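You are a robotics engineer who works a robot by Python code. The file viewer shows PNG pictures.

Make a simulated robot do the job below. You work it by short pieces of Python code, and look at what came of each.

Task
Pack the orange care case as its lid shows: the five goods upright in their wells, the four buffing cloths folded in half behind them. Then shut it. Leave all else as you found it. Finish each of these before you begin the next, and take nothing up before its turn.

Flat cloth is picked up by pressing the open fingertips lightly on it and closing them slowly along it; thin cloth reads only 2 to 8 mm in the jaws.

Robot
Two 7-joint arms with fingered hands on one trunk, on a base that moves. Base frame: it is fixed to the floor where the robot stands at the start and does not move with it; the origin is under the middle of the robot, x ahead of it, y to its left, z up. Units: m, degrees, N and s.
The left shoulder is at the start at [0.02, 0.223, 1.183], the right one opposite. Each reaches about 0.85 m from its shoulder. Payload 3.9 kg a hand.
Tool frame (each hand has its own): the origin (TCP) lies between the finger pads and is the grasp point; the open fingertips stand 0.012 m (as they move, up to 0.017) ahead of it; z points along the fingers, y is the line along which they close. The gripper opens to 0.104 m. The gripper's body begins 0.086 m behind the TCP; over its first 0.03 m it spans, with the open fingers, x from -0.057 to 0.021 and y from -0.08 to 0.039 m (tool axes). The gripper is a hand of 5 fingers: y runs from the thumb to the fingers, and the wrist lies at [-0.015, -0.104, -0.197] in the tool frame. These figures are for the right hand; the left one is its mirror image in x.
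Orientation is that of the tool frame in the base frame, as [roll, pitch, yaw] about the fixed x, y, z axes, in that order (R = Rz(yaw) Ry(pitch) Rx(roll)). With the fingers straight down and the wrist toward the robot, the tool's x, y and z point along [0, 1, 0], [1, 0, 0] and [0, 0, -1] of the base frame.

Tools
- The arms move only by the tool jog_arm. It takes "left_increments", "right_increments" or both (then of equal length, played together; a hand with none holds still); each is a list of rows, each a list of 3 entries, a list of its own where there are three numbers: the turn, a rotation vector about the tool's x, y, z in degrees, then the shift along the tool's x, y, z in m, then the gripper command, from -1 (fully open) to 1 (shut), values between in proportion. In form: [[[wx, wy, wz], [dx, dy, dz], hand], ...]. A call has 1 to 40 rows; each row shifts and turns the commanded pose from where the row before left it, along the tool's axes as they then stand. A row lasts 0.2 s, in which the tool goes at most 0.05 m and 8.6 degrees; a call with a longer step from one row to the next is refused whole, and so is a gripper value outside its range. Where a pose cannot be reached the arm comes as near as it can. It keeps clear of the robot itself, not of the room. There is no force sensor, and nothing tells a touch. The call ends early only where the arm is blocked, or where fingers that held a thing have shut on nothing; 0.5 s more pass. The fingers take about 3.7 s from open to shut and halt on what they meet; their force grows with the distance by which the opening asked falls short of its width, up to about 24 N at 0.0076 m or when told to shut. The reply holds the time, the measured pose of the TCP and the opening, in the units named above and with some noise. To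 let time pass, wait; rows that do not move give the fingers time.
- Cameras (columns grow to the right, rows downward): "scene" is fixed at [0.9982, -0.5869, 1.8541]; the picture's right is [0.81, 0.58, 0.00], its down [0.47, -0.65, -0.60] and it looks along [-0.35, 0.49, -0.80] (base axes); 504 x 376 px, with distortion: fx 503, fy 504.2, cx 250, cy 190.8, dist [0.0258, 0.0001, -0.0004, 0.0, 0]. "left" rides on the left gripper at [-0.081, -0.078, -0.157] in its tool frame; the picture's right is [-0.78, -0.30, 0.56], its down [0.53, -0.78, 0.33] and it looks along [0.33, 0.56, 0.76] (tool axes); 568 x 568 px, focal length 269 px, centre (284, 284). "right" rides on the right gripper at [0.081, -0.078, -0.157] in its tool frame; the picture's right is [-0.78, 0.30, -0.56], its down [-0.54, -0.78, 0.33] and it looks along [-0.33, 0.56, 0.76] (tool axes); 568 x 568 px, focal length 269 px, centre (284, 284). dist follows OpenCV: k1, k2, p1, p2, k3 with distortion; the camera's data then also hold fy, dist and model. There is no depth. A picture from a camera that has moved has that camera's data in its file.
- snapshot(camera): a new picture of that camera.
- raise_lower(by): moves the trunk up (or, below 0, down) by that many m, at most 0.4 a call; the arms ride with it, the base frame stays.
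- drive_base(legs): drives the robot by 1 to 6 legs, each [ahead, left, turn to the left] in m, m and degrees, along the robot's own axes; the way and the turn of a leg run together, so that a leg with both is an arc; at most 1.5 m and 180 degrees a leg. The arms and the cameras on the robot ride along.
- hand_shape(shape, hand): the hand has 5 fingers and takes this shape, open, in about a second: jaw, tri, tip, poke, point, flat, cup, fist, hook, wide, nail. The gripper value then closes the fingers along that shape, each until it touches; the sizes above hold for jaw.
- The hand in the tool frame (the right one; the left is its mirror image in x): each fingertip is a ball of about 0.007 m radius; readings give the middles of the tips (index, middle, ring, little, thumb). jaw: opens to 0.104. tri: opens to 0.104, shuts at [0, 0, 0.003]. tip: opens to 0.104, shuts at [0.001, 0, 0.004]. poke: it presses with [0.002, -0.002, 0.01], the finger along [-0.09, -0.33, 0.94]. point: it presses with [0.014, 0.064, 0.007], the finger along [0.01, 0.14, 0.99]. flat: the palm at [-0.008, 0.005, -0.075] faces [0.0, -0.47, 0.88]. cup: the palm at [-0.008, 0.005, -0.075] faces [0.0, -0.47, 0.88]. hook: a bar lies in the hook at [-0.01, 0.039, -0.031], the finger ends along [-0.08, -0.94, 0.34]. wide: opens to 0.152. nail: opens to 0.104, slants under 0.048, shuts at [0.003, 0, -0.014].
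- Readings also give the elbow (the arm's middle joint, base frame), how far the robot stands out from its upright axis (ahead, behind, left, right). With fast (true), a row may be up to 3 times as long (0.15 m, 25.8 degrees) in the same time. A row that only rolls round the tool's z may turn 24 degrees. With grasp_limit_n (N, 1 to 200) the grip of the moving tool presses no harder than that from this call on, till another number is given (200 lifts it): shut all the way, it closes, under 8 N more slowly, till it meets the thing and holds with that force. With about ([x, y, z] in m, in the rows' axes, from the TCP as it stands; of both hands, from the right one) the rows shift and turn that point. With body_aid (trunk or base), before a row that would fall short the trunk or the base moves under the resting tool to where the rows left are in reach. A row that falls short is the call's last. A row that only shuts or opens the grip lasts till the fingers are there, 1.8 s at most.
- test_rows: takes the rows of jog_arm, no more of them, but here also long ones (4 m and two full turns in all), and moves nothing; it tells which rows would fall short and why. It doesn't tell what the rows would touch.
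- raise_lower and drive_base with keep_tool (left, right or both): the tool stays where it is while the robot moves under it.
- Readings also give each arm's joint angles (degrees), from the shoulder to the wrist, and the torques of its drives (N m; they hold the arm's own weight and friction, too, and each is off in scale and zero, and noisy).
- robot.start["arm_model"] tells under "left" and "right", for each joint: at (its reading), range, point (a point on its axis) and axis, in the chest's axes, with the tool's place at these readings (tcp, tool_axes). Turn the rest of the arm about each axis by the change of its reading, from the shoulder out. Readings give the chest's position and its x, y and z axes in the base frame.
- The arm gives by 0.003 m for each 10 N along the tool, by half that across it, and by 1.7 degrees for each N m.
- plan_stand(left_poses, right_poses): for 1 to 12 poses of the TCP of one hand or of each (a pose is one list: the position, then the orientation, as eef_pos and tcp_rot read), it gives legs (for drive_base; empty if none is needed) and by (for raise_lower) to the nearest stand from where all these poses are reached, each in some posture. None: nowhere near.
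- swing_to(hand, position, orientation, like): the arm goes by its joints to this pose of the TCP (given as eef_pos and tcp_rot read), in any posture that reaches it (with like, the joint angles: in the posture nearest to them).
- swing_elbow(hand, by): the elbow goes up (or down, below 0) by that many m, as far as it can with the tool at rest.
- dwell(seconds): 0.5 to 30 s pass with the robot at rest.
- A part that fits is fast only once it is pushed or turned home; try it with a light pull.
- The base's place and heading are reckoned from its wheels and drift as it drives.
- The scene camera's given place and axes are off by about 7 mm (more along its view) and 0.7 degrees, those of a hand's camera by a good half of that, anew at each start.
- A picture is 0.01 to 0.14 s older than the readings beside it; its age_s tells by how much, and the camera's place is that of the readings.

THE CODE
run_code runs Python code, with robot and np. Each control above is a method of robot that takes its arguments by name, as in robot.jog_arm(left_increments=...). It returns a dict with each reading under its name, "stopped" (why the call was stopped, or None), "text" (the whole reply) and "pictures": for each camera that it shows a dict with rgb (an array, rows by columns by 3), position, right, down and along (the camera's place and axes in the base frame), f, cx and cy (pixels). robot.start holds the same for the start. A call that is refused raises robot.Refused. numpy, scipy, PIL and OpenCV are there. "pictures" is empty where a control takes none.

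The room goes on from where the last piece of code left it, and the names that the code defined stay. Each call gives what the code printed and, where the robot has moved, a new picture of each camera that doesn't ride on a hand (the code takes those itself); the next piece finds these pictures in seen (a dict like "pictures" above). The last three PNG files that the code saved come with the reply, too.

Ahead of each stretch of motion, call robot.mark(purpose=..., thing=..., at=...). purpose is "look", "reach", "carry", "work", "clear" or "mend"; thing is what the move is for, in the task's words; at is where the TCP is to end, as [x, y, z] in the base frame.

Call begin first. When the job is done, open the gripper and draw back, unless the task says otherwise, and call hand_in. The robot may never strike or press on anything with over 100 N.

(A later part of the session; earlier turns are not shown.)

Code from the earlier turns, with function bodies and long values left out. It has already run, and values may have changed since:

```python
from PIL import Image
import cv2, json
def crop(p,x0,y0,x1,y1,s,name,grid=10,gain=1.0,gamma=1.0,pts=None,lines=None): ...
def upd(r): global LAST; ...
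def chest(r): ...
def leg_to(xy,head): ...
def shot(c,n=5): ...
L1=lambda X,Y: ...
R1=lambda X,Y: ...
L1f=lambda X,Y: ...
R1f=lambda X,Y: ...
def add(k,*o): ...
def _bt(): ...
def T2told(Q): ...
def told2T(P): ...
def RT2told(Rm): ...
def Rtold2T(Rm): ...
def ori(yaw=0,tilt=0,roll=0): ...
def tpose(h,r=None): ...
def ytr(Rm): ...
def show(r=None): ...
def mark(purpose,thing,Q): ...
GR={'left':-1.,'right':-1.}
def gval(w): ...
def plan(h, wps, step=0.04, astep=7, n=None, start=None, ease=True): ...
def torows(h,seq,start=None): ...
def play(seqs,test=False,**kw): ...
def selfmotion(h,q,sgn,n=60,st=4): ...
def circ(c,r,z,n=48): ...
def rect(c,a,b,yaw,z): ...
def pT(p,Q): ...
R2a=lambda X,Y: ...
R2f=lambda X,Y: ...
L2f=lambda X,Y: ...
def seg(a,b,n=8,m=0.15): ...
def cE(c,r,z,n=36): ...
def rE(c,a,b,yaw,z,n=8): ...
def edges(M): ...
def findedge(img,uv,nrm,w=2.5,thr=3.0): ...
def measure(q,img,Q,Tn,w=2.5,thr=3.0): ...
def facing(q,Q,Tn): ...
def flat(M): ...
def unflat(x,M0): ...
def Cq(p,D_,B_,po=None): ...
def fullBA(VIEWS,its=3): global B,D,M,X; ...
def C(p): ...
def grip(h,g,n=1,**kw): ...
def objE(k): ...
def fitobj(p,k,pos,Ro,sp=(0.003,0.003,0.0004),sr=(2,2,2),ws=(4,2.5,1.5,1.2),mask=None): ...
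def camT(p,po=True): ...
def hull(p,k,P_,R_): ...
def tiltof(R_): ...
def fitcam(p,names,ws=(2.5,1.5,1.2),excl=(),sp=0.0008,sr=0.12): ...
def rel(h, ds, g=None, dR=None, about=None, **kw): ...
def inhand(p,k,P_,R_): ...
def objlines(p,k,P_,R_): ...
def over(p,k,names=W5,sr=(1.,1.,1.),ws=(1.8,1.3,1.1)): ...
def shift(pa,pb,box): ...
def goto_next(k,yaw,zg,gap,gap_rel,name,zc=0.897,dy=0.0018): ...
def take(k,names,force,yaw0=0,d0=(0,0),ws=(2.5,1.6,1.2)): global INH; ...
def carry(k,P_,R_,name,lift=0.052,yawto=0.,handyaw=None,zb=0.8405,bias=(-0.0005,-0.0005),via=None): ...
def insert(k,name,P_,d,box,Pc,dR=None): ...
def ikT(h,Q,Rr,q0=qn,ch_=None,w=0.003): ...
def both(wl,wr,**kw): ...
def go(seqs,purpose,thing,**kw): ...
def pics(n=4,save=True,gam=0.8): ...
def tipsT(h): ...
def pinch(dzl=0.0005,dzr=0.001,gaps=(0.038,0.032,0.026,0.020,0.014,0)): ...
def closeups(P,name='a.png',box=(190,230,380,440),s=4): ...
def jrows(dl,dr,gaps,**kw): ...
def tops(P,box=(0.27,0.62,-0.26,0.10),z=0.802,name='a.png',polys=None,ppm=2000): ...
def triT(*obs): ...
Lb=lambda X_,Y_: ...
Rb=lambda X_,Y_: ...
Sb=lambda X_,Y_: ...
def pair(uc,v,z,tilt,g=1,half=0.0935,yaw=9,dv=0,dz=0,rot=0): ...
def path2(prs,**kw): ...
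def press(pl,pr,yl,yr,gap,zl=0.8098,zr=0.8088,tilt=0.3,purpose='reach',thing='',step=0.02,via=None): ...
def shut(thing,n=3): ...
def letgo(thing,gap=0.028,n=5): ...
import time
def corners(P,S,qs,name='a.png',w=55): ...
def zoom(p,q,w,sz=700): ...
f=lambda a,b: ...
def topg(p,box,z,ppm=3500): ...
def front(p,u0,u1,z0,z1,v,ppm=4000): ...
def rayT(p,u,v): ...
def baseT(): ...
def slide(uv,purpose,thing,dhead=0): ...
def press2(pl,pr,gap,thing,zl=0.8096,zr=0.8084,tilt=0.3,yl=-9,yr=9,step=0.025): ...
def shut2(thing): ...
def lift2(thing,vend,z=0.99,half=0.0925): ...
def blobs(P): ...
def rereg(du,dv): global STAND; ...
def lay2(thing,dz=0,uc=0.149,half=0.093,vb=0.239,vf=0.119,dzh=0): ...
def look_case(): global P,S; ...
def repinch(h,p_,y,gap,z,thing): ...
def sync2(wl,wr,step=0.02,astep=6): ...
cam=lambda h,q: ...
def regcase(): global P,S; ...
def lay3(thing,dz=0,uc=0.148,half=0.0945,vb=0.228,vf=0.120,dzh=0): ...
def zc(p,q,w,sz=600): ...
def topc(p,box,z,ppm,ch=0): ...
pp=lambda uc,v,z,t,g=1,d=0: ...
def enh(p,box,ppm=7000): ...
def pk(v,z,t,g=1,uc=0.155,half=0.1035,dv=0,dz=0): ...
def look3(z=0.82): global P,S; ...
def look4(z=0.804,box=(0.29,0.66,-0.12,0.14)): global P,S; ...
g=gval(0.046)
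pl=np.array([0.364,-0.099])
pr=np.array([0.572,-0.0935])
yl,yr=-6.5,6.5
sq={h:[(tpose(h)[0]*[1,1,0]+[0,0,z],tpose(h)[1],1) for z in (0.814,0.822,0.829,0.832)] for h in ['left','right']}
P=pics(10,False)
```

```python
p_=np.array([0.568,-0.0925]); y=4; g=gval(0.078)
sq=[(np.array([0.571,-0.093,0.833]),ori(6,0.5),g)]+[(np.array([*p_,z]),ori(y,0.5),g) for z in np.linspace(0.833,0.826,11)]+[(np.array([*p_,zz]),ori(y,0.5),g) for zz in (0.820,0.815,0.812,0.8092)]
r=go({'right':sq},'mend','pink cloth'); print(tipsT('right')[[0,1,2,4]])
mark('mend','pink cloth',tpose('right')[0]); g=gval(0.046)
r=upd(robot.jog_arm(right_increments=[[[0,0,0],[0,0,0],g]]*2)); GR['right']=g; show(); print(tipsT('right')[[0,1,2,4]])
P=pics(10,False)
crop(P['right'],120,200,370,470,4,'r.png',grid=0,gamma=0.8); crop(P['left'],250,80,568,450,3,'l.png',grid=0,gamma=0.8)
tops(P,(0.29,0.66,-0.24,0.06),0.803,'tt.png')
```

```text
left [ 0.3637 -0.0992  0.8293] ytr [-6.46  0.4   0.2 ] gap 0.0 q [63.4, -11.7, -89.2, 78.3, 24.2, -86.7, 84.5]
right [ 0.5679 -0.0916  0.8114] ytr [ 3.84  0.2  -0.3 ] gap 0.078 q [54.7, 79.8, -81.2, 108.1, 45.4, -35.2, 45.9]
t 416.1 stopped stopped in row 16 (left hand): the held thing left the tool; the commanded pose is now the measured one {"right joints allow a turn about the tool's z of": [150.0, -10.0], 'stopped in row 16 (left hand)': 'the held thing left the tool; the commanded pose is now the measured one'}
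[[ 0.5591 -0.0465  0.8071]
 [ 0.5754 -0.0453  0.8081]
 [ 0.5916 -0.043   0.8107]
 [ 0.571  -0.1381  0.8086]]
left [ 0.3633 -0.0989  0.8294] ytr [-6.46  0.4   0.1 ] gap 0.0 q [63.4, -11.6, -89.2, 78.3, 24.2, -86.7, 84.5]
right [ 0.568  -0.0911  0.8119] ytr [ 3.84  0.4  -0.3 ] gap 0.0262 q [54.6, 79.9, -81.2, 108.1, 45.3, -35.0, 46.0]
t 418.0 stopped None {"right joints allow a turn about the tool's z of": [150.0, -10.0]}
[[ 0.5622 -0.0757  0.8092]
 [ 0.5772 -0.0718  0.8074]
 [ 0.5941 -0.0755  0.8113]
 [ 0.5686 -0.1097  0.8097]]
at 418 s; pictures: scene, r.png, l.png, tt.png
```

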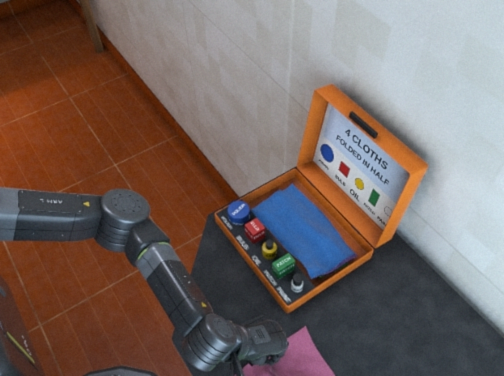

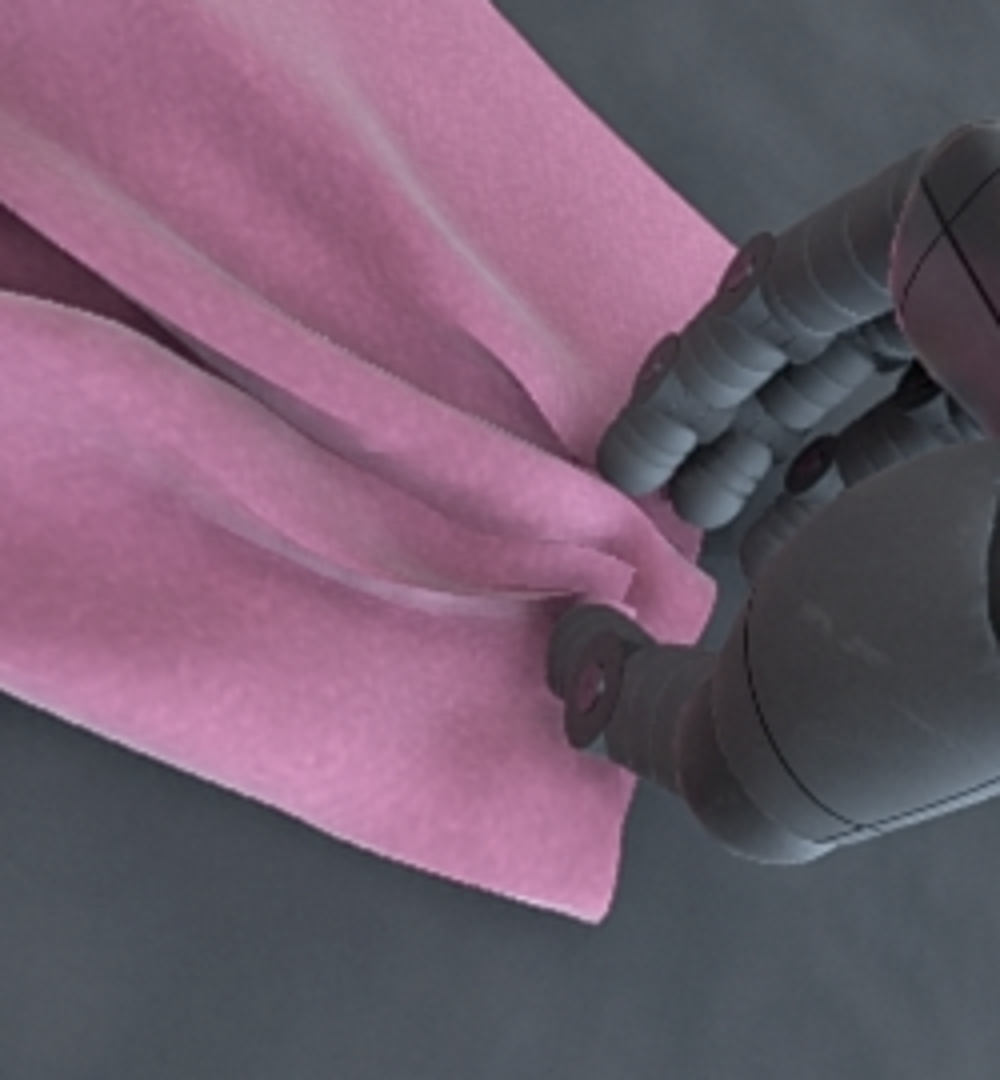

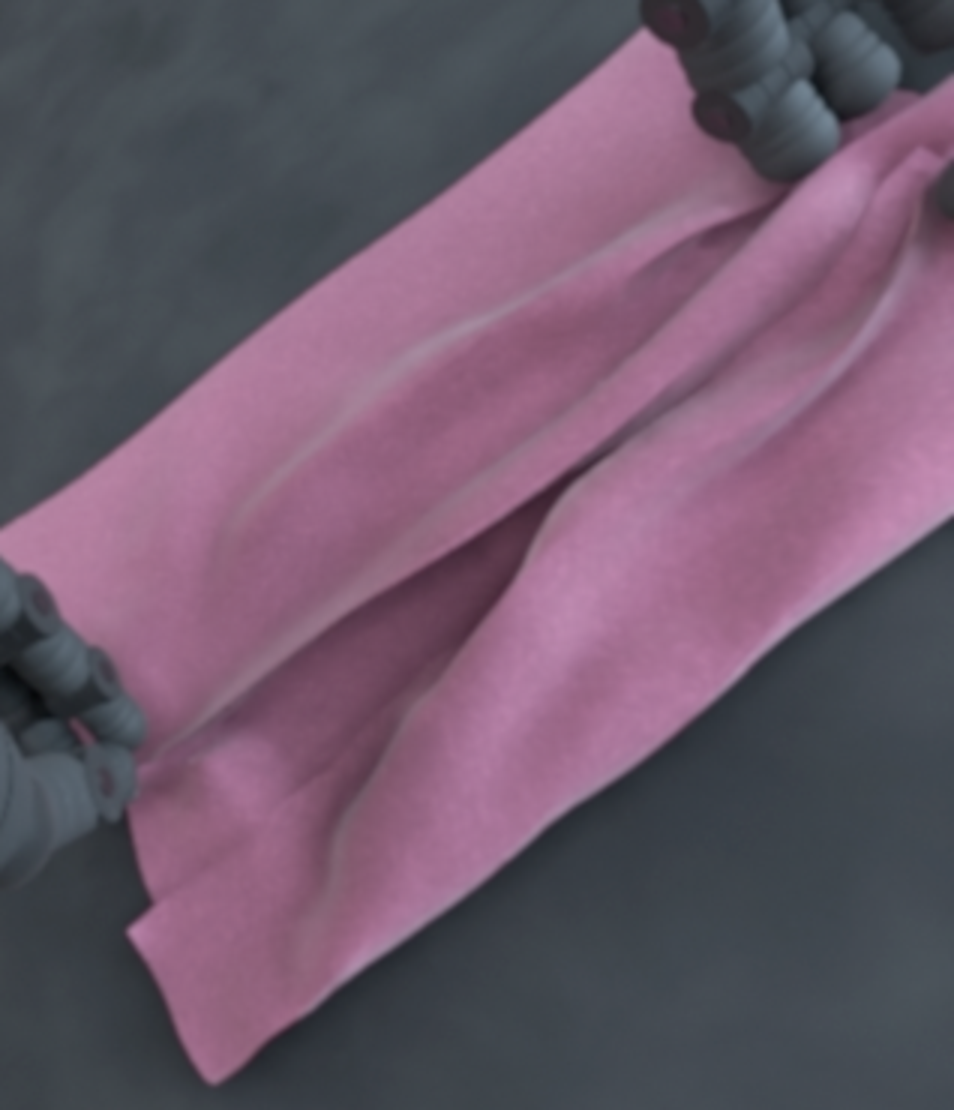

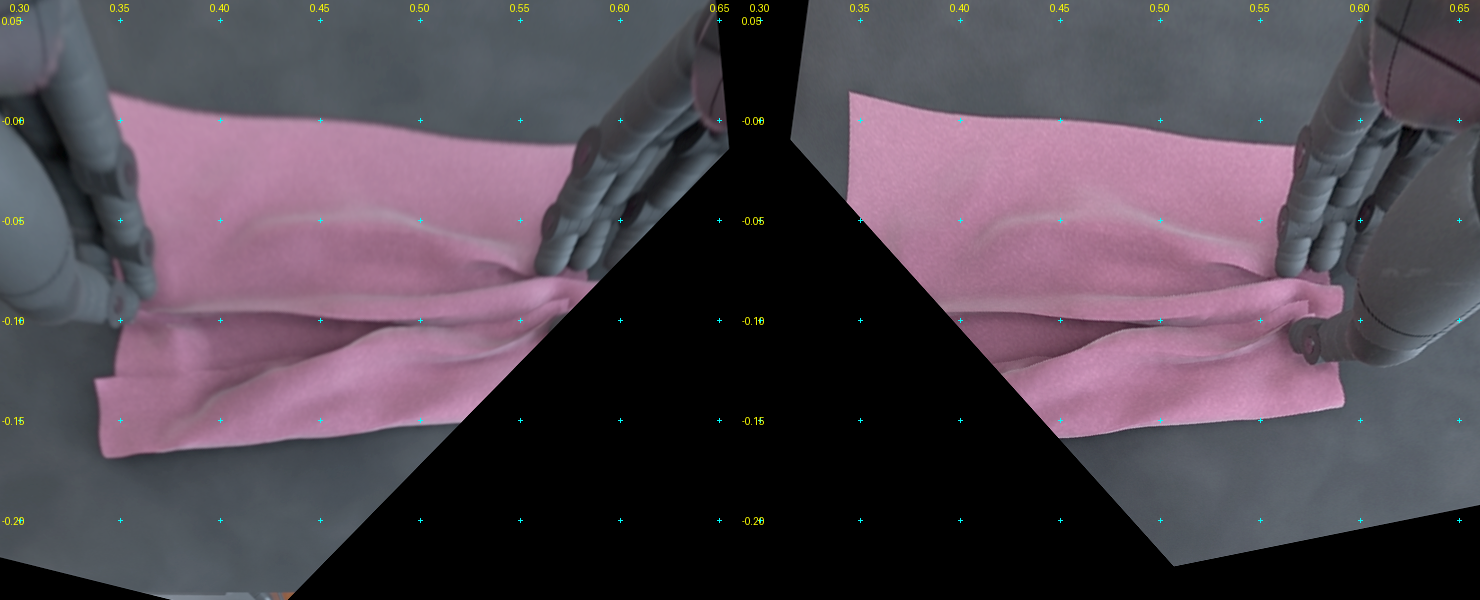

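```python
pr0=tpose('right')[0]; pl0=tpose('left')[0]; g=gval(0.074); gl=gval(0.058)
Rr_=[(np.array([pr0[0],pr0[1],0.8098]),ori(4,0.5),g)]*9+[(np.array([pr0[0],pr0[1],0.818]),ori(4,0.5),g)]
L=[(np.array([pl0[0],pl0[1],min(0.8294+0.002*i,0.842)]),ori(-6.5,0.5),gl) for i in range(10)]
for s,z in ((0.05,0.832),(0.25,0.842),(0.5,0.846),(0.75,0.844),(0.93,0.840),(1,0.838)):
    Rr_.append((np.array([pr0[0]-0.006*s,pr0[1]+(-0.037-pr0[1])*s,z]),ori(4+2.5*s,0.5),gl))
    L.append((np.array([pl0[0]+0.005*s,pl0[1]+(-0.037-pl0[1])*s,max(z,0.842-0.004*s)]),ori(-6.5,0.5),gl))
r=go({'left':L,'right':Rr_},'mend','pink cloth')
look4(0.803,(0.29,0.66,-0.20,0.06))
```

```text
left [ 0.3681 -0.037   0.8377] ytr [-6.46  0.3   0.1 ] gap 0.0574 q [65.9, -14.2, -85.1, 65.2, 26.3, -78.9, 76.3]
right [ 0.5623 -0.0368  0.8366] ytr [6.54 0.4  0.1 ] gap 0.0577 q [59.9, 73.4, -78.2, 99.7, 58.1, -38.9, 31.7]
t 422.1 stopped None {"left joints allow a turn about the tool's z of": [100.0, -20.0], "right joints allow a turn about the tool's z of": [160.0, -170.0]}
at 422 s; pictures: scene, a.png, tt.png, b.png
```

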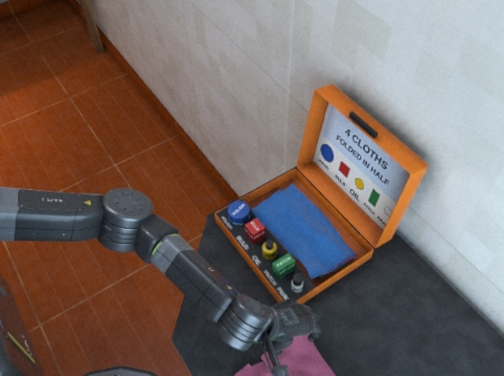

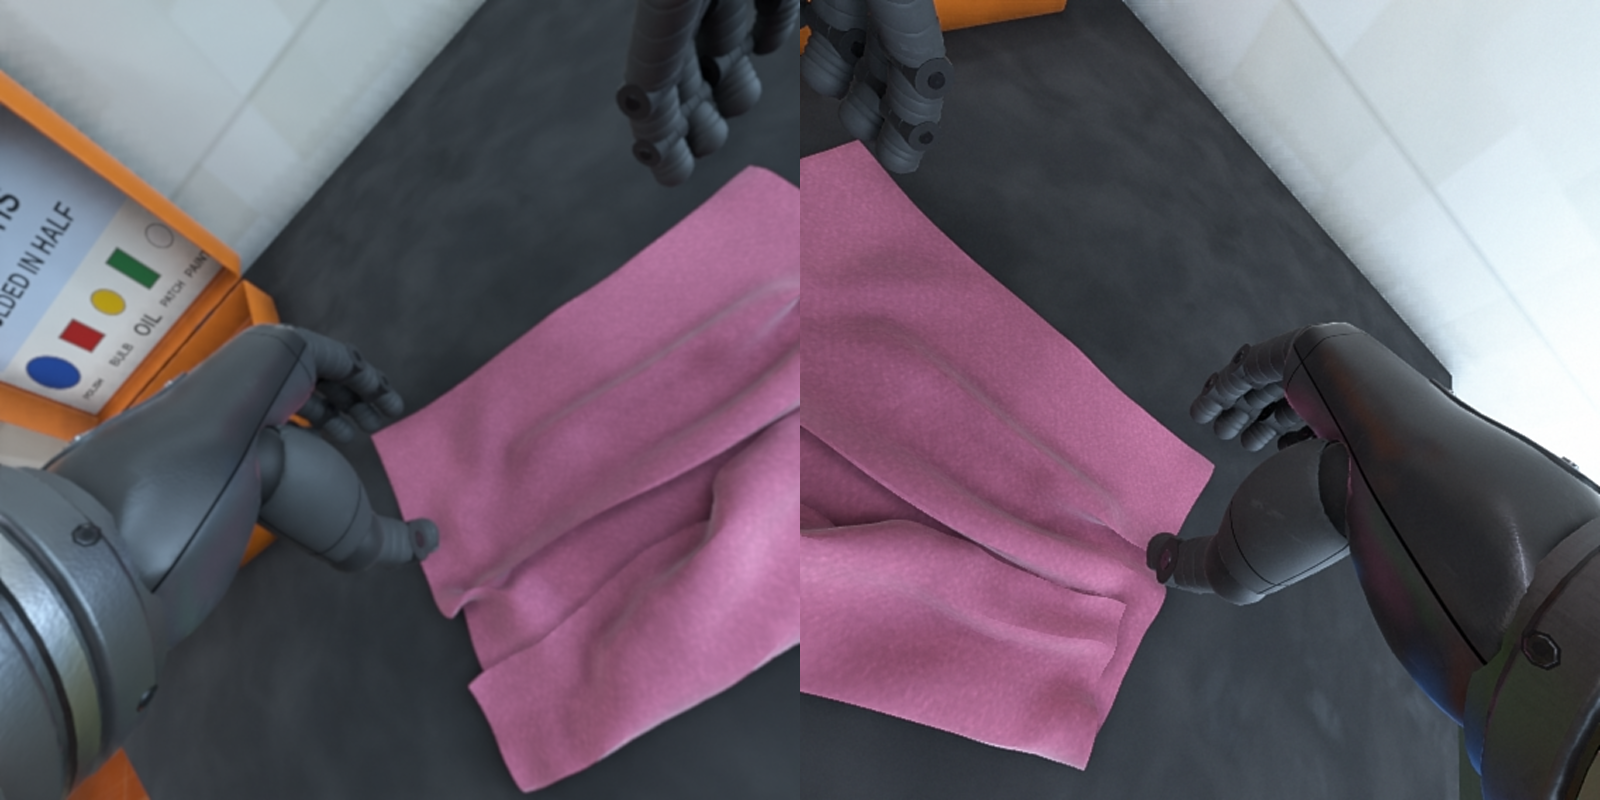

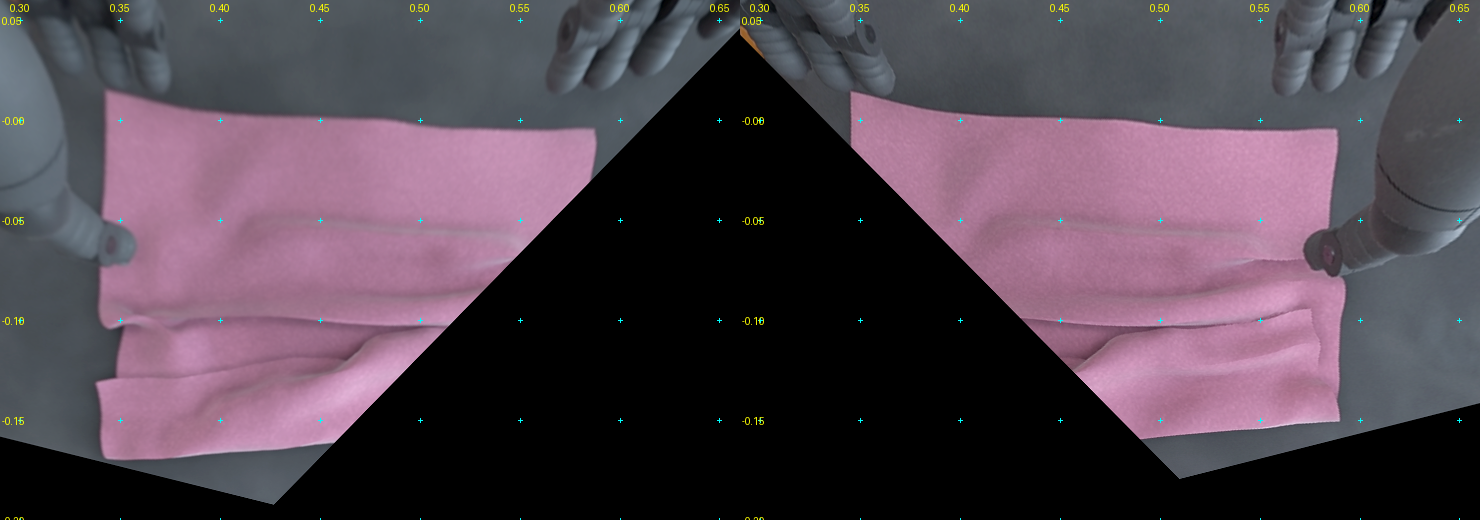

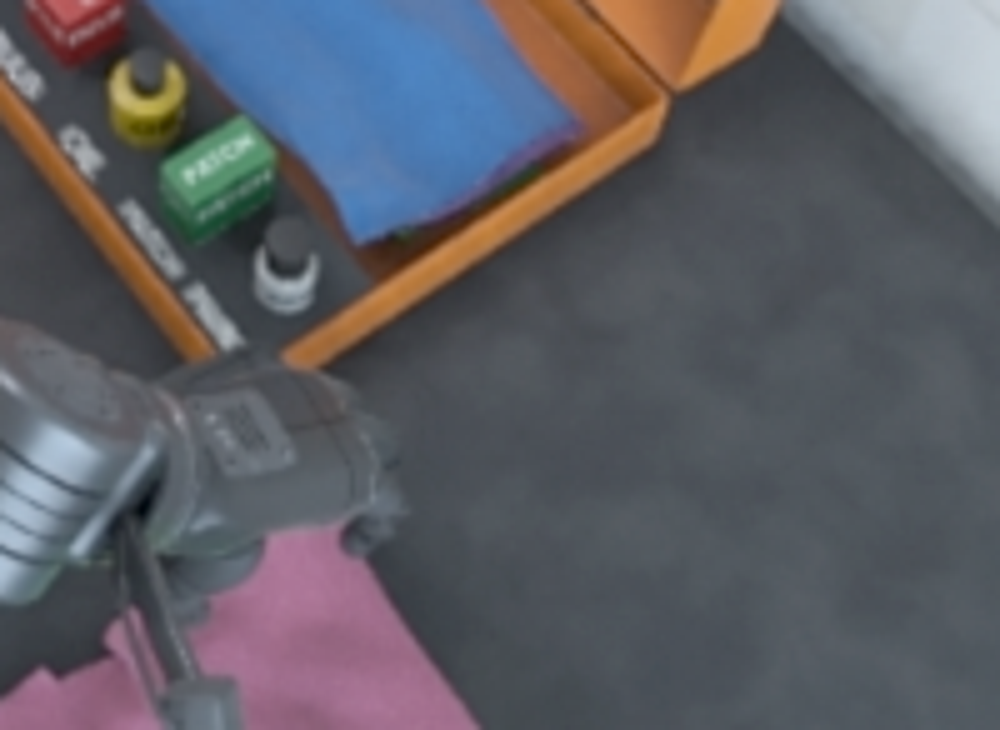

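```python
gl,gr=gval(0.058),gval(0.048); pl=np.array([0.367,-0.040]); pr=np.array([0.565,-0.047]); yl,yr=-6.5,5
sq={'left':[(np.array([*pl,z]),ori(yl,0.4),gl) for z in (0.831,0.823,0.816,0.812,0.8084)],'right':[(np.array([*p_,z]),ori(yr,0.5),gr) for p_,z in (((0.563,-0.042),0.831),((0.5645,-0.046),0.823),(pr,0.816),(pr,0.812),(pr,0.8076))]}
r=go(sq,'mend','pink cloth'); print(tipsT('left')[[0,1,2,4]],tipsT('right')[[0,1,2,4]])
mark('mend','pink cloth',tpose('right')[0]); rows=[[[0,0,0],[0,0,0],1]]*2
r=upd(robot.jog_arm(left_increments=rows,right_increments=rows)); GR['left']=GR['right']=1.; show()
print(tipsT('left')[[0,1,2,4]],tipsT('right')[[0,1,2,4]])
P=pics(10,False)
crop(P['left'],200,230,400,450,4,'l.png',grid=0,gamma=0.8); crop(P['right'],170,230,370,450,4,'r.png',grid=0,gamma=0.8)
tops(P,(0.29,0.66,-0.20,0.06),0.803,'tt.png')
```

```text
left [ 0.3676 -0.0398  0.8122] ytr [-6.46  0.6   0.1 ] gap 0.0584 q [64.3, -14.6, -87.7, 62.8, 25.3, -75.9, 77.9]
right [ 0.5647 -0.0473  0.8113] ytr [5.04 0.4  0.1 ] gap 0.0483 q [56.4, 73.2, -78.8, 99.4, 52.9, -36.2, 36.8]
t 423.5 stopped None {"left joints allow a turn about the tool's z of": [100.0, -10.0], "right joints allow a turn about the tool's z of": [160.0, -10.0]}
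[[ 0.3784 -0.0041  0.8081]
 [ 0.3609 -0.0024  0.8083]
 [ 0.3444 -0.0017  0.8117]
 [ 0.3619 -0.0765  0.8093]] [[ 0.556  -0.0168  0.8074]
 [ 0.573  -0.016   0.8075]
 [ 0.589  -0.0141  0.8121]
 [ 0.5672 -0.0796  0.8083]]
left [ 0.3686 -0.0399  0.8111] ytr [-6.56  0.6   0.  ] gap 0.0095 q [64.2, -14.5, -87.7, 62.8, 25.2, -75.6, 77.9]
right [ 0.5651 -0.0477  0.8096] ytr [5.14 0.5  0.1 ] gap 0.0021 q [56.2, 73.2, -78.9, 99.4, 52.6, -35.9, 37.0]
t 426.5 stopped None {"left joints allow a turn about the tool's z of": [100.0, -10.0], "right joints allow a turn about the tool's z of": [160.0, -10.0]}
[[ 0.3759 -0.0309  0.8084]
 [ 0.3582 -0.0329  0.8094]
 [ 0.3411 -0.0301  0.8105]
 [ 0.371  -0.0451  0.8125]] [[ 0.559  -0.0496  0.8073]
 [ 0.5749 -0.0408  0.808 ]
 [ 0.5914 -0.0451  0.8102]
 [ 0.5683 -0.0561  0.8093]]
at 426 s; pictures: scene, l.png, r.png, tt.png
```

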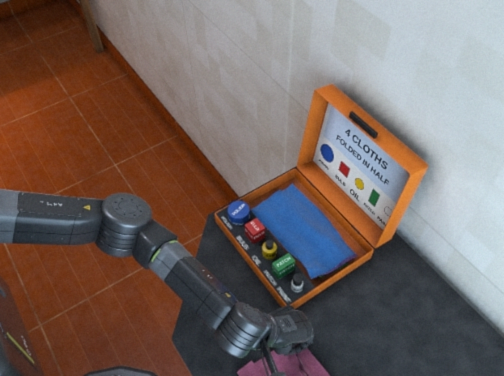

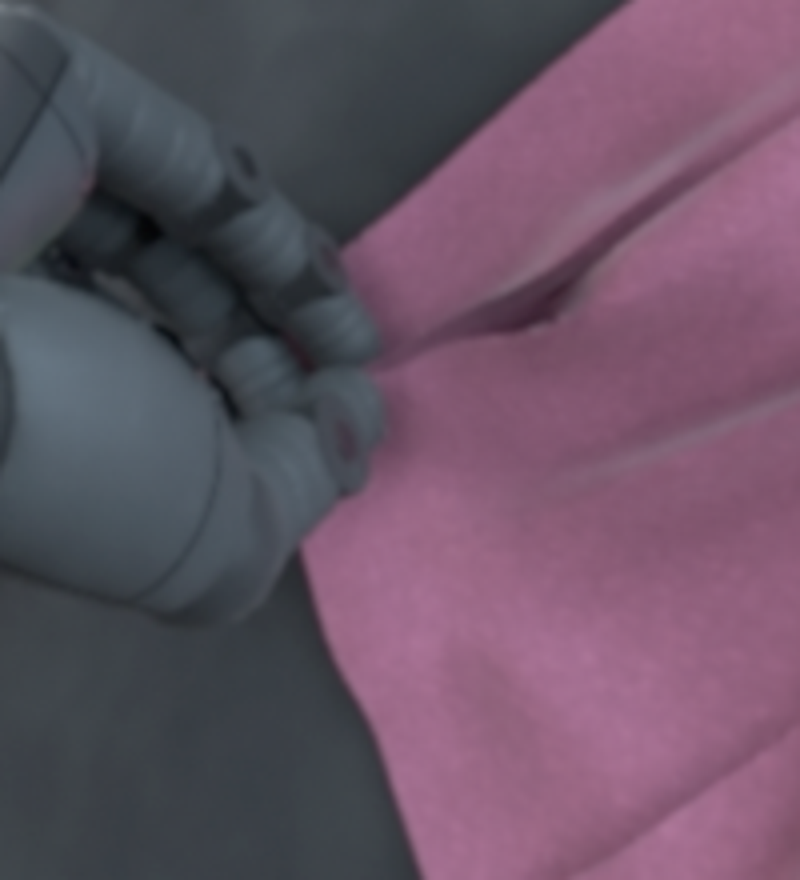

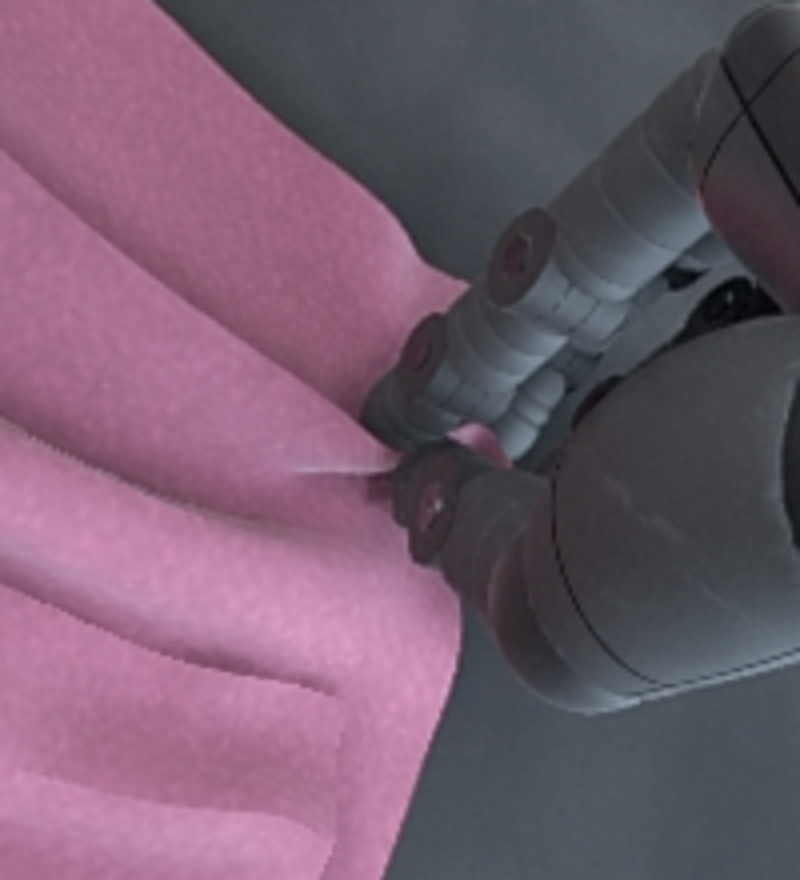

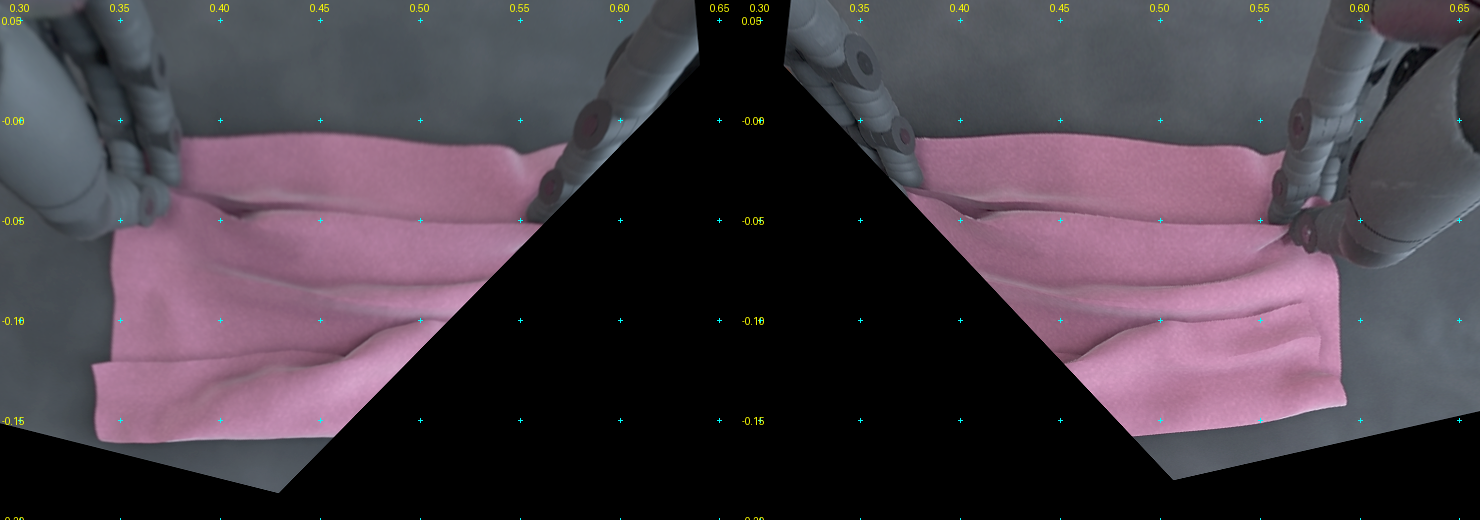

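```python
def pk2(v,z,t,g=1,uc=0.470,half=0.099,dv=0,dz=0): return pair(uc,v,z,t,g=g,half=half,yaw=6.5,dv=dv,dz=dz)
K_=[pk2(-0.045,0.83,1,uc=0.467,half=0.0983,dv=-0.004),pk2(-0.07,0.89,6,uc=0.467,dv=-0.002),pk2(-0.105,0.96,11,uc=0.468),pk2(-0.118,1.035,15,uc=0.470)]
M_=[pk2(-0.115,0.995,14),pk2(-0.08,0.955,12,uc=0.472),pk2(0.0,0.885,9,uc=0.476),pk2(0.06,0.84,6,uc=0.478),pk2(0.09,0.82,5,uc=0.478)]
print(play(path2(K_+M_,step=0.03),test=True))
sq=path2(K_,step=0.018); print([round(float(np.linalg.norm(cam('left',a)-cam('right',b))),3) for a,b in zip(sq['left'],sq['right'])])
go(sq,'mend','pink cloth')
time.sleep(1.5); P=pics(8,False)
Image.fromarray(np.hstack([cv2.resize(P[h]['rgb'],(800,800),interpolation=cv2.INTER_CUBIC) for h in ['left','right']])).save('a.png')
fb=(0.32,0.63,0.78,1.07,-0.118)
Image.fromarray(np.hstack([front(P[h],*fb,ppm=2500) for h in ['left','right']])).save('tt.png')
```

```text
left hand would fall short: row 19, 20, 21 (row 19: joint 2 at its end (1 is at the shoulder); short by 0.009 m and 0.0 degrees; the last pose is in reach with the trunk moved by -0.15 m; with body_aid the robot looks for a place from which the rows are in reach)
left fingertips at the last pose, as now bent (base frame): [[0.887, -0.118, 0.815], [0.869, -0.114, 0.816], [0.854, -0.107, 0.817], [0.841, -0.1, 0.83], [0.878, -0.129, 0.819]]
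right fingertips at the last pose, as now bent (base frame): [[1.059, -0.19, 0.815], [1.078, -0.186, 0.817], [1.092, -0.197, 0.819], [1.107, -0.2, 0.831], [1.066, -0.2, 0.818]]
[0.053, 0.055, 0.056, 0.057, 0.058, 0.059, 0.059, 0.06, 0.06, 0.061, 0.061, 0.062, 0.062, 0.063, 0.063, 0.063]
left [ 0.3694 -0.1174  1.0329] ytr [-6.56 14.7  -0.1 ] gap 0.0 q [95.0, -13.3, -89.3, 95.4, 42.0, -99.6, 98.5]
right [ 0.5679 -0.1184  1.034 ] ytr [ 6.14 14.8   0.  ] gap 0.0 q [68.6, 101.8, -66.0, 128.1, 69.2, -40.9, 32.5]
t 430.8 stopped None {"left joints allow a turn about the tool's z of": [160.0, -30.0], "right joints allow a turn about the tool's z of": [130.0, -200.0]}
at 432 s; pictures: scene, a.png, tt.png
```

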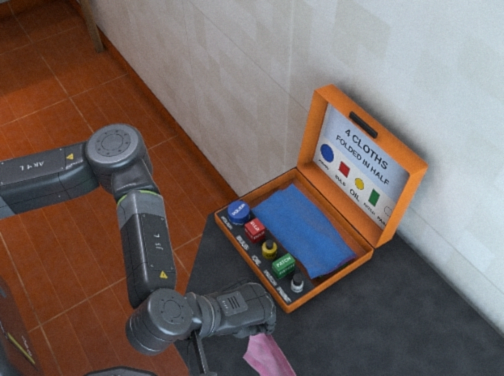

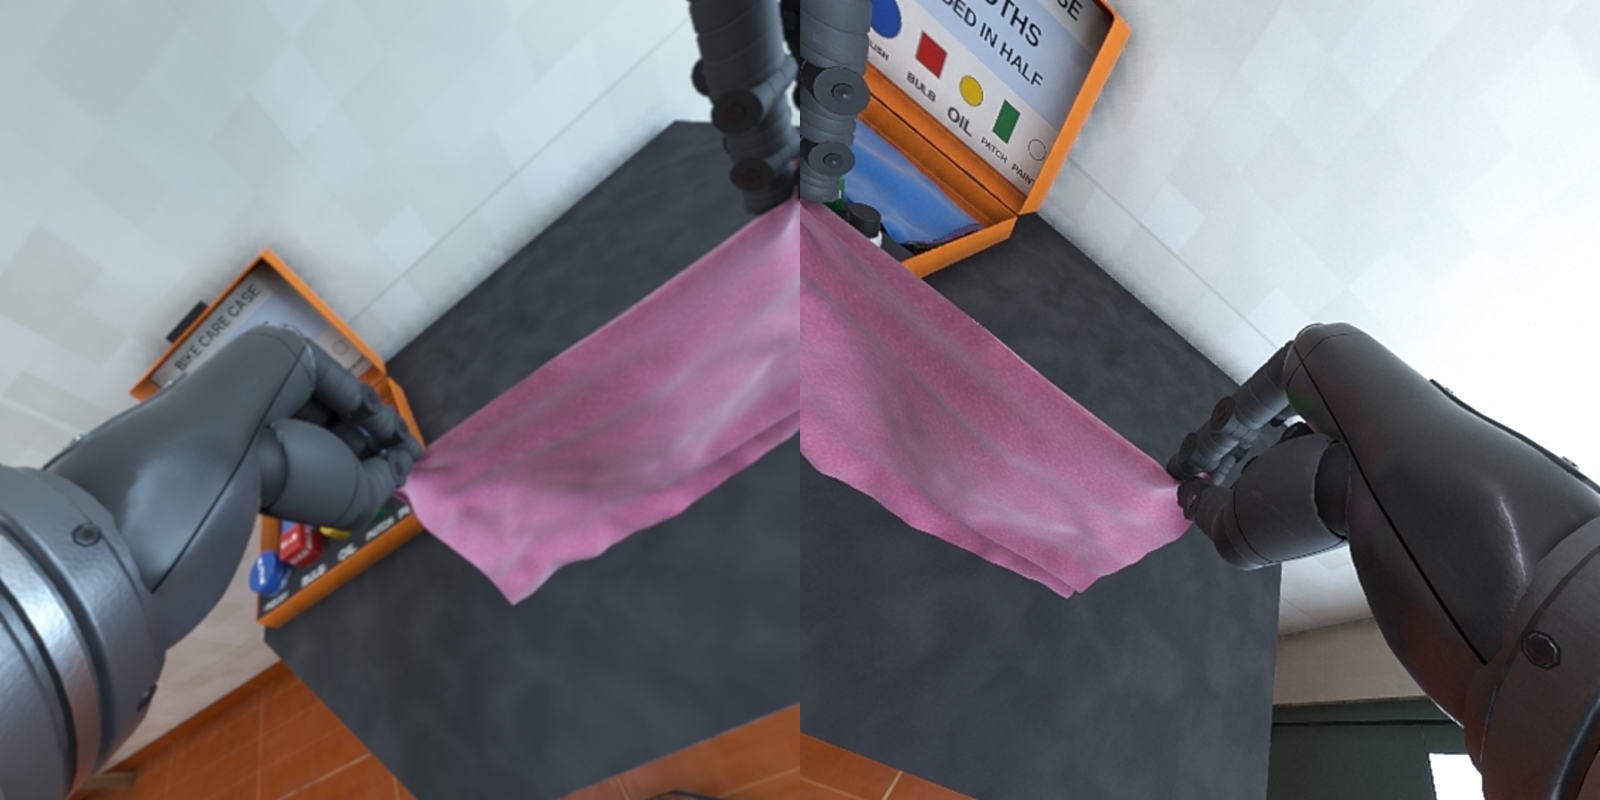

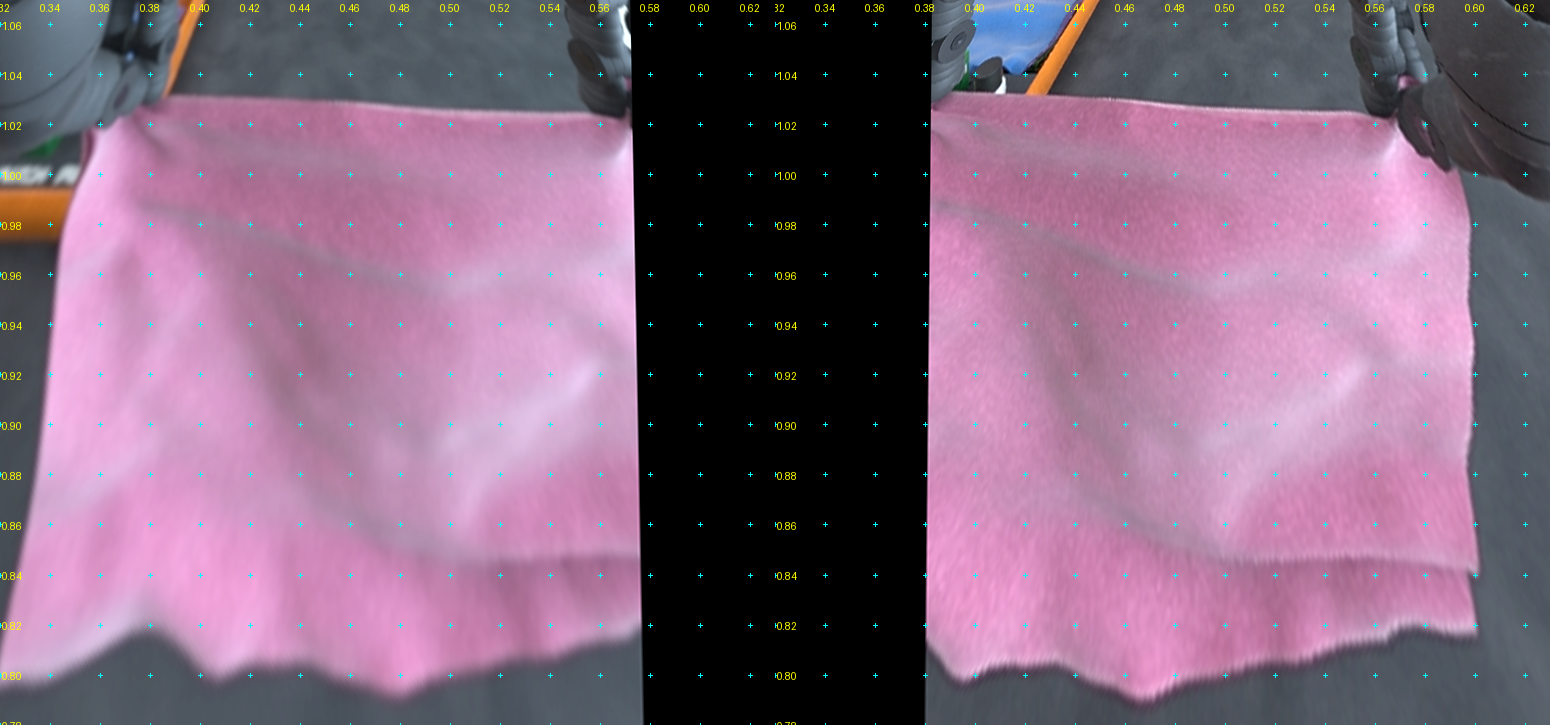

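```python
time.sleep(1.0); P=pics(15,False); S=shot('scene',10)
crop(P['left'],330,240,568,450,5,'l.png',grid=10,gamma=0.9); crop(P['right'],0,290,290,450,4,'r.png',grid=10,gamma=0.9); crop(S,200,290,340,376,8,'b.png',grid=10,gamma=0.8)
```

```text
at 432 s; pictures: l.png, r.png, b.png
```

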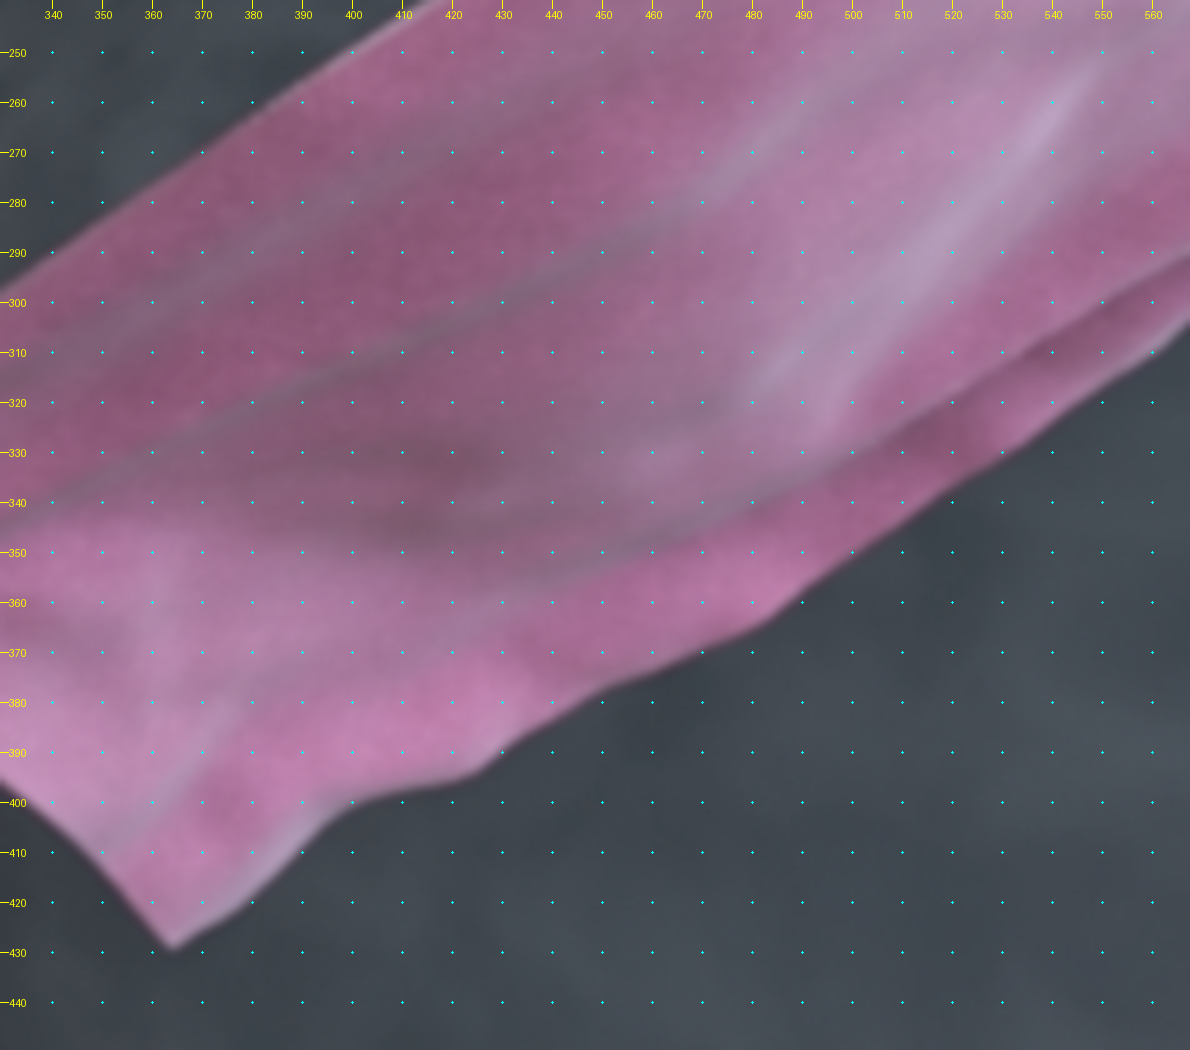

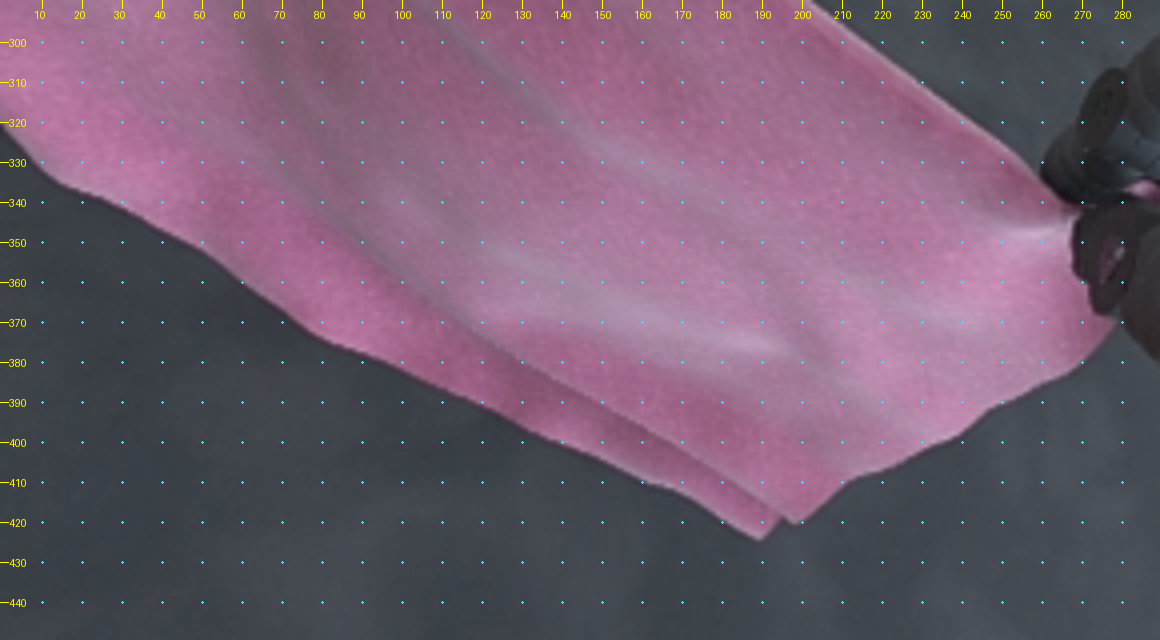

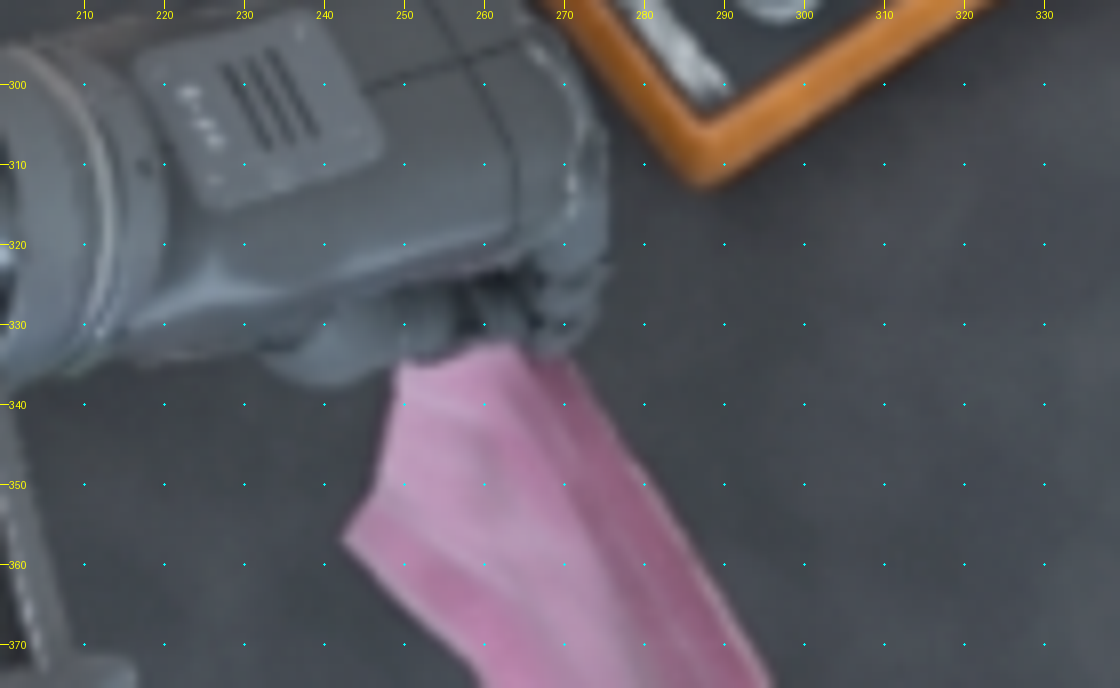

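```python
print('NL',triT((P['left'],363.5,429),(S,241.7,356.2)))
print('mid',triT((P['left'],480.5,364.5),(P['right'],80,373.5)))
print('dip',triT((P['left'],423,394.5),(P['right'],13,335)))
for nm,x,y in (('NR',188.7,423.8),('kink',197.7,420)):
    o,d=rayT(P['right'],x,y)
    print(nm,[(o+d*(z-o[2])/d[2]).round(3) for z in (0.82,0.84,0.86,0.88,0.90)])
print(tipsT('left')[[0,1,4]],tipsT('right')[[0,1,4]])
```

```text
NL (array([ 0.3462, -0.1485,  0.8852]), [array([-0.4,  0.2]), array([0.2, 0.2])])
mid (array([ 0.4729, -0.1354,  0.8451]), [array([-0.4, -0.4]), array([-0.3,  0.4])])
dip (array([ 0.4104, -0.1362,  0.8525]), [array([-0.1, -0.2]), array([-0.2,  0.2])])
NR [array([ 0.599, -0.119,  0.82 ]), array([ 0.593, -0.125,  0.84 ]), array([ 0.587, -0.132,  0.86 ]), array([ 0.582, -0.139,  0.88 ]), array([ 0.576, -0.146,  0.9  ])]
kink [array([ 0.607, -0.11 ,  0.82 ]), array([ 0.601, -0.118,  0.84 ]), array([ 0.594, -0.125,  0.86 ]), array([ 0.588, -0.132,  0.88 ]), array([ 0.582, -0.14 ,  0.9  ])]
[[ 0.3769 -0.1106  1.0292]
 [ 0.3573 -0.117   1.0297]
 [ 0.3695 -0.117   1.0343]] [[ 0.5611 -0.1181  1.0309]
 [ 0.5767 -0.1101  1.0334]
 [ 0.5719 -0.1251  1.0309]]
at 432 s; pictures: none, as the robot has not moved
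```

```python
M_=[pk2(-0.14,1.01,14,uc=0.468),pk2(-0.148,0.982,13,uc=0.468),pk2(-0.115,0.95,12,uc=0.468),pk2(-0.04,0.89,10,uc=0.468),pk2(0.02,0.848,9,uc=0.468),pk2(0.055,0.826,9,uc=0.468),pk2(0.072,0.819,9,uc=0.468)]
sq=path2(M_,step=0.018); t=play(sq,test=True); print(t)
if 'every row' in t:
    go(sq,'mend','pink cloth'); look4(0.803,(0.29,0.66,-0.20,0.12))
```

```text
left hand would fall short: row 22 (row 22: joint 2 at its end (1 is at the shoulder); short by 0.004 m and 0.0 degrees; the last pose is in reach with the trunk moved by -0.1 m; with body_aid the robot looks for a place from which the rows are in reach)
left fingertips at the last pose, as now bent (base frame): [[0.872, -0.134, 0.816], [0.852, -0.133, 0.817], [0.838, -0.124, 0.82], [0.825, -0.118, 0.832], [0.864, -0.136, 0.821]]
right fingertips at the last pose, as now bent (base frame): [[1.043, -0.201, 0.816], [1.061, -0.198, 0.818], [1.076, -0.209, 0.819], [1.092, -0.213, 0.832], [1.051, -0.211, 0.817]]
at 432 s; pictures: scene
```

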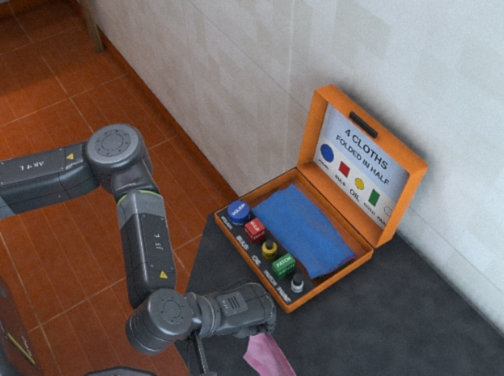

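```python
def yl_(p,y,t): return ((p[0][0],ori(y,t),p[0][2]),p[1])
M_=[pk2(-0.14,1.01,14,uc=0.468),pk2(-0.148,0.982,13,uc=0.468),pk2(-0.115,0.95,12,uc=0.468),yl_(pk2(-0.04,0.89,10,uc=0.468),-10,10),yl_(pk2(0.02,0.848,9,uc=0.468),-14,9),yl_(pk2(0.055,0.826,9,uc=0.468),-16,9),yl_(pk2(0.072,0.819,9,uc=0.468),-17,9)]
sq=path2(M_,step=0.018); t=play(sq,test=True); print(t)
if 'every row' in t:
    go(sq,'mend','pink cloth'); look4(0.803,(0.29,0.66,-0.20,0.12))
```

```text
every row is in reach
left fingertips at the last pose, as now bent (base frame): [[0.873, -0.136, 0.816], [0.853, -0.131, 0.817], [0.841, -0.12, 0.82], [0.829, -0.112, 0.832], [0.864, -0.137, 0.821]]
right fingertips at the last pose, as now bent (base frame): [[1.043, -0.201, 0.816], [1.061, -0.198, 0.818], [1.076, -0.209, 0.819], [1.092, -0.213, 0.832], [1.051, -0.211, 0.817]]
left [0.3688 0.0739 0.8201] ytr [-16.86   9.3    0.2 ] gap 0.0 q [69.4, -18.3, -89.9, 38.9, 29.5, -48.7, 62.6]
right [0.5669 0.0742 0.8189] ytr [ 6.74  9.2  -0.4 ] gap 0.0 q [64.4, 58.7, -82.4, 76.0, 61.6, -26.6, 23.5]
t 437.8 stopped None {"left joints allow a turn about the tool's z of": [30.0, -10.0], "right joints allow a turn about the tool's z of": [140.0, 0.0]}
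at 438 s; pictures: scene, a.png, tt.png, b.png
```

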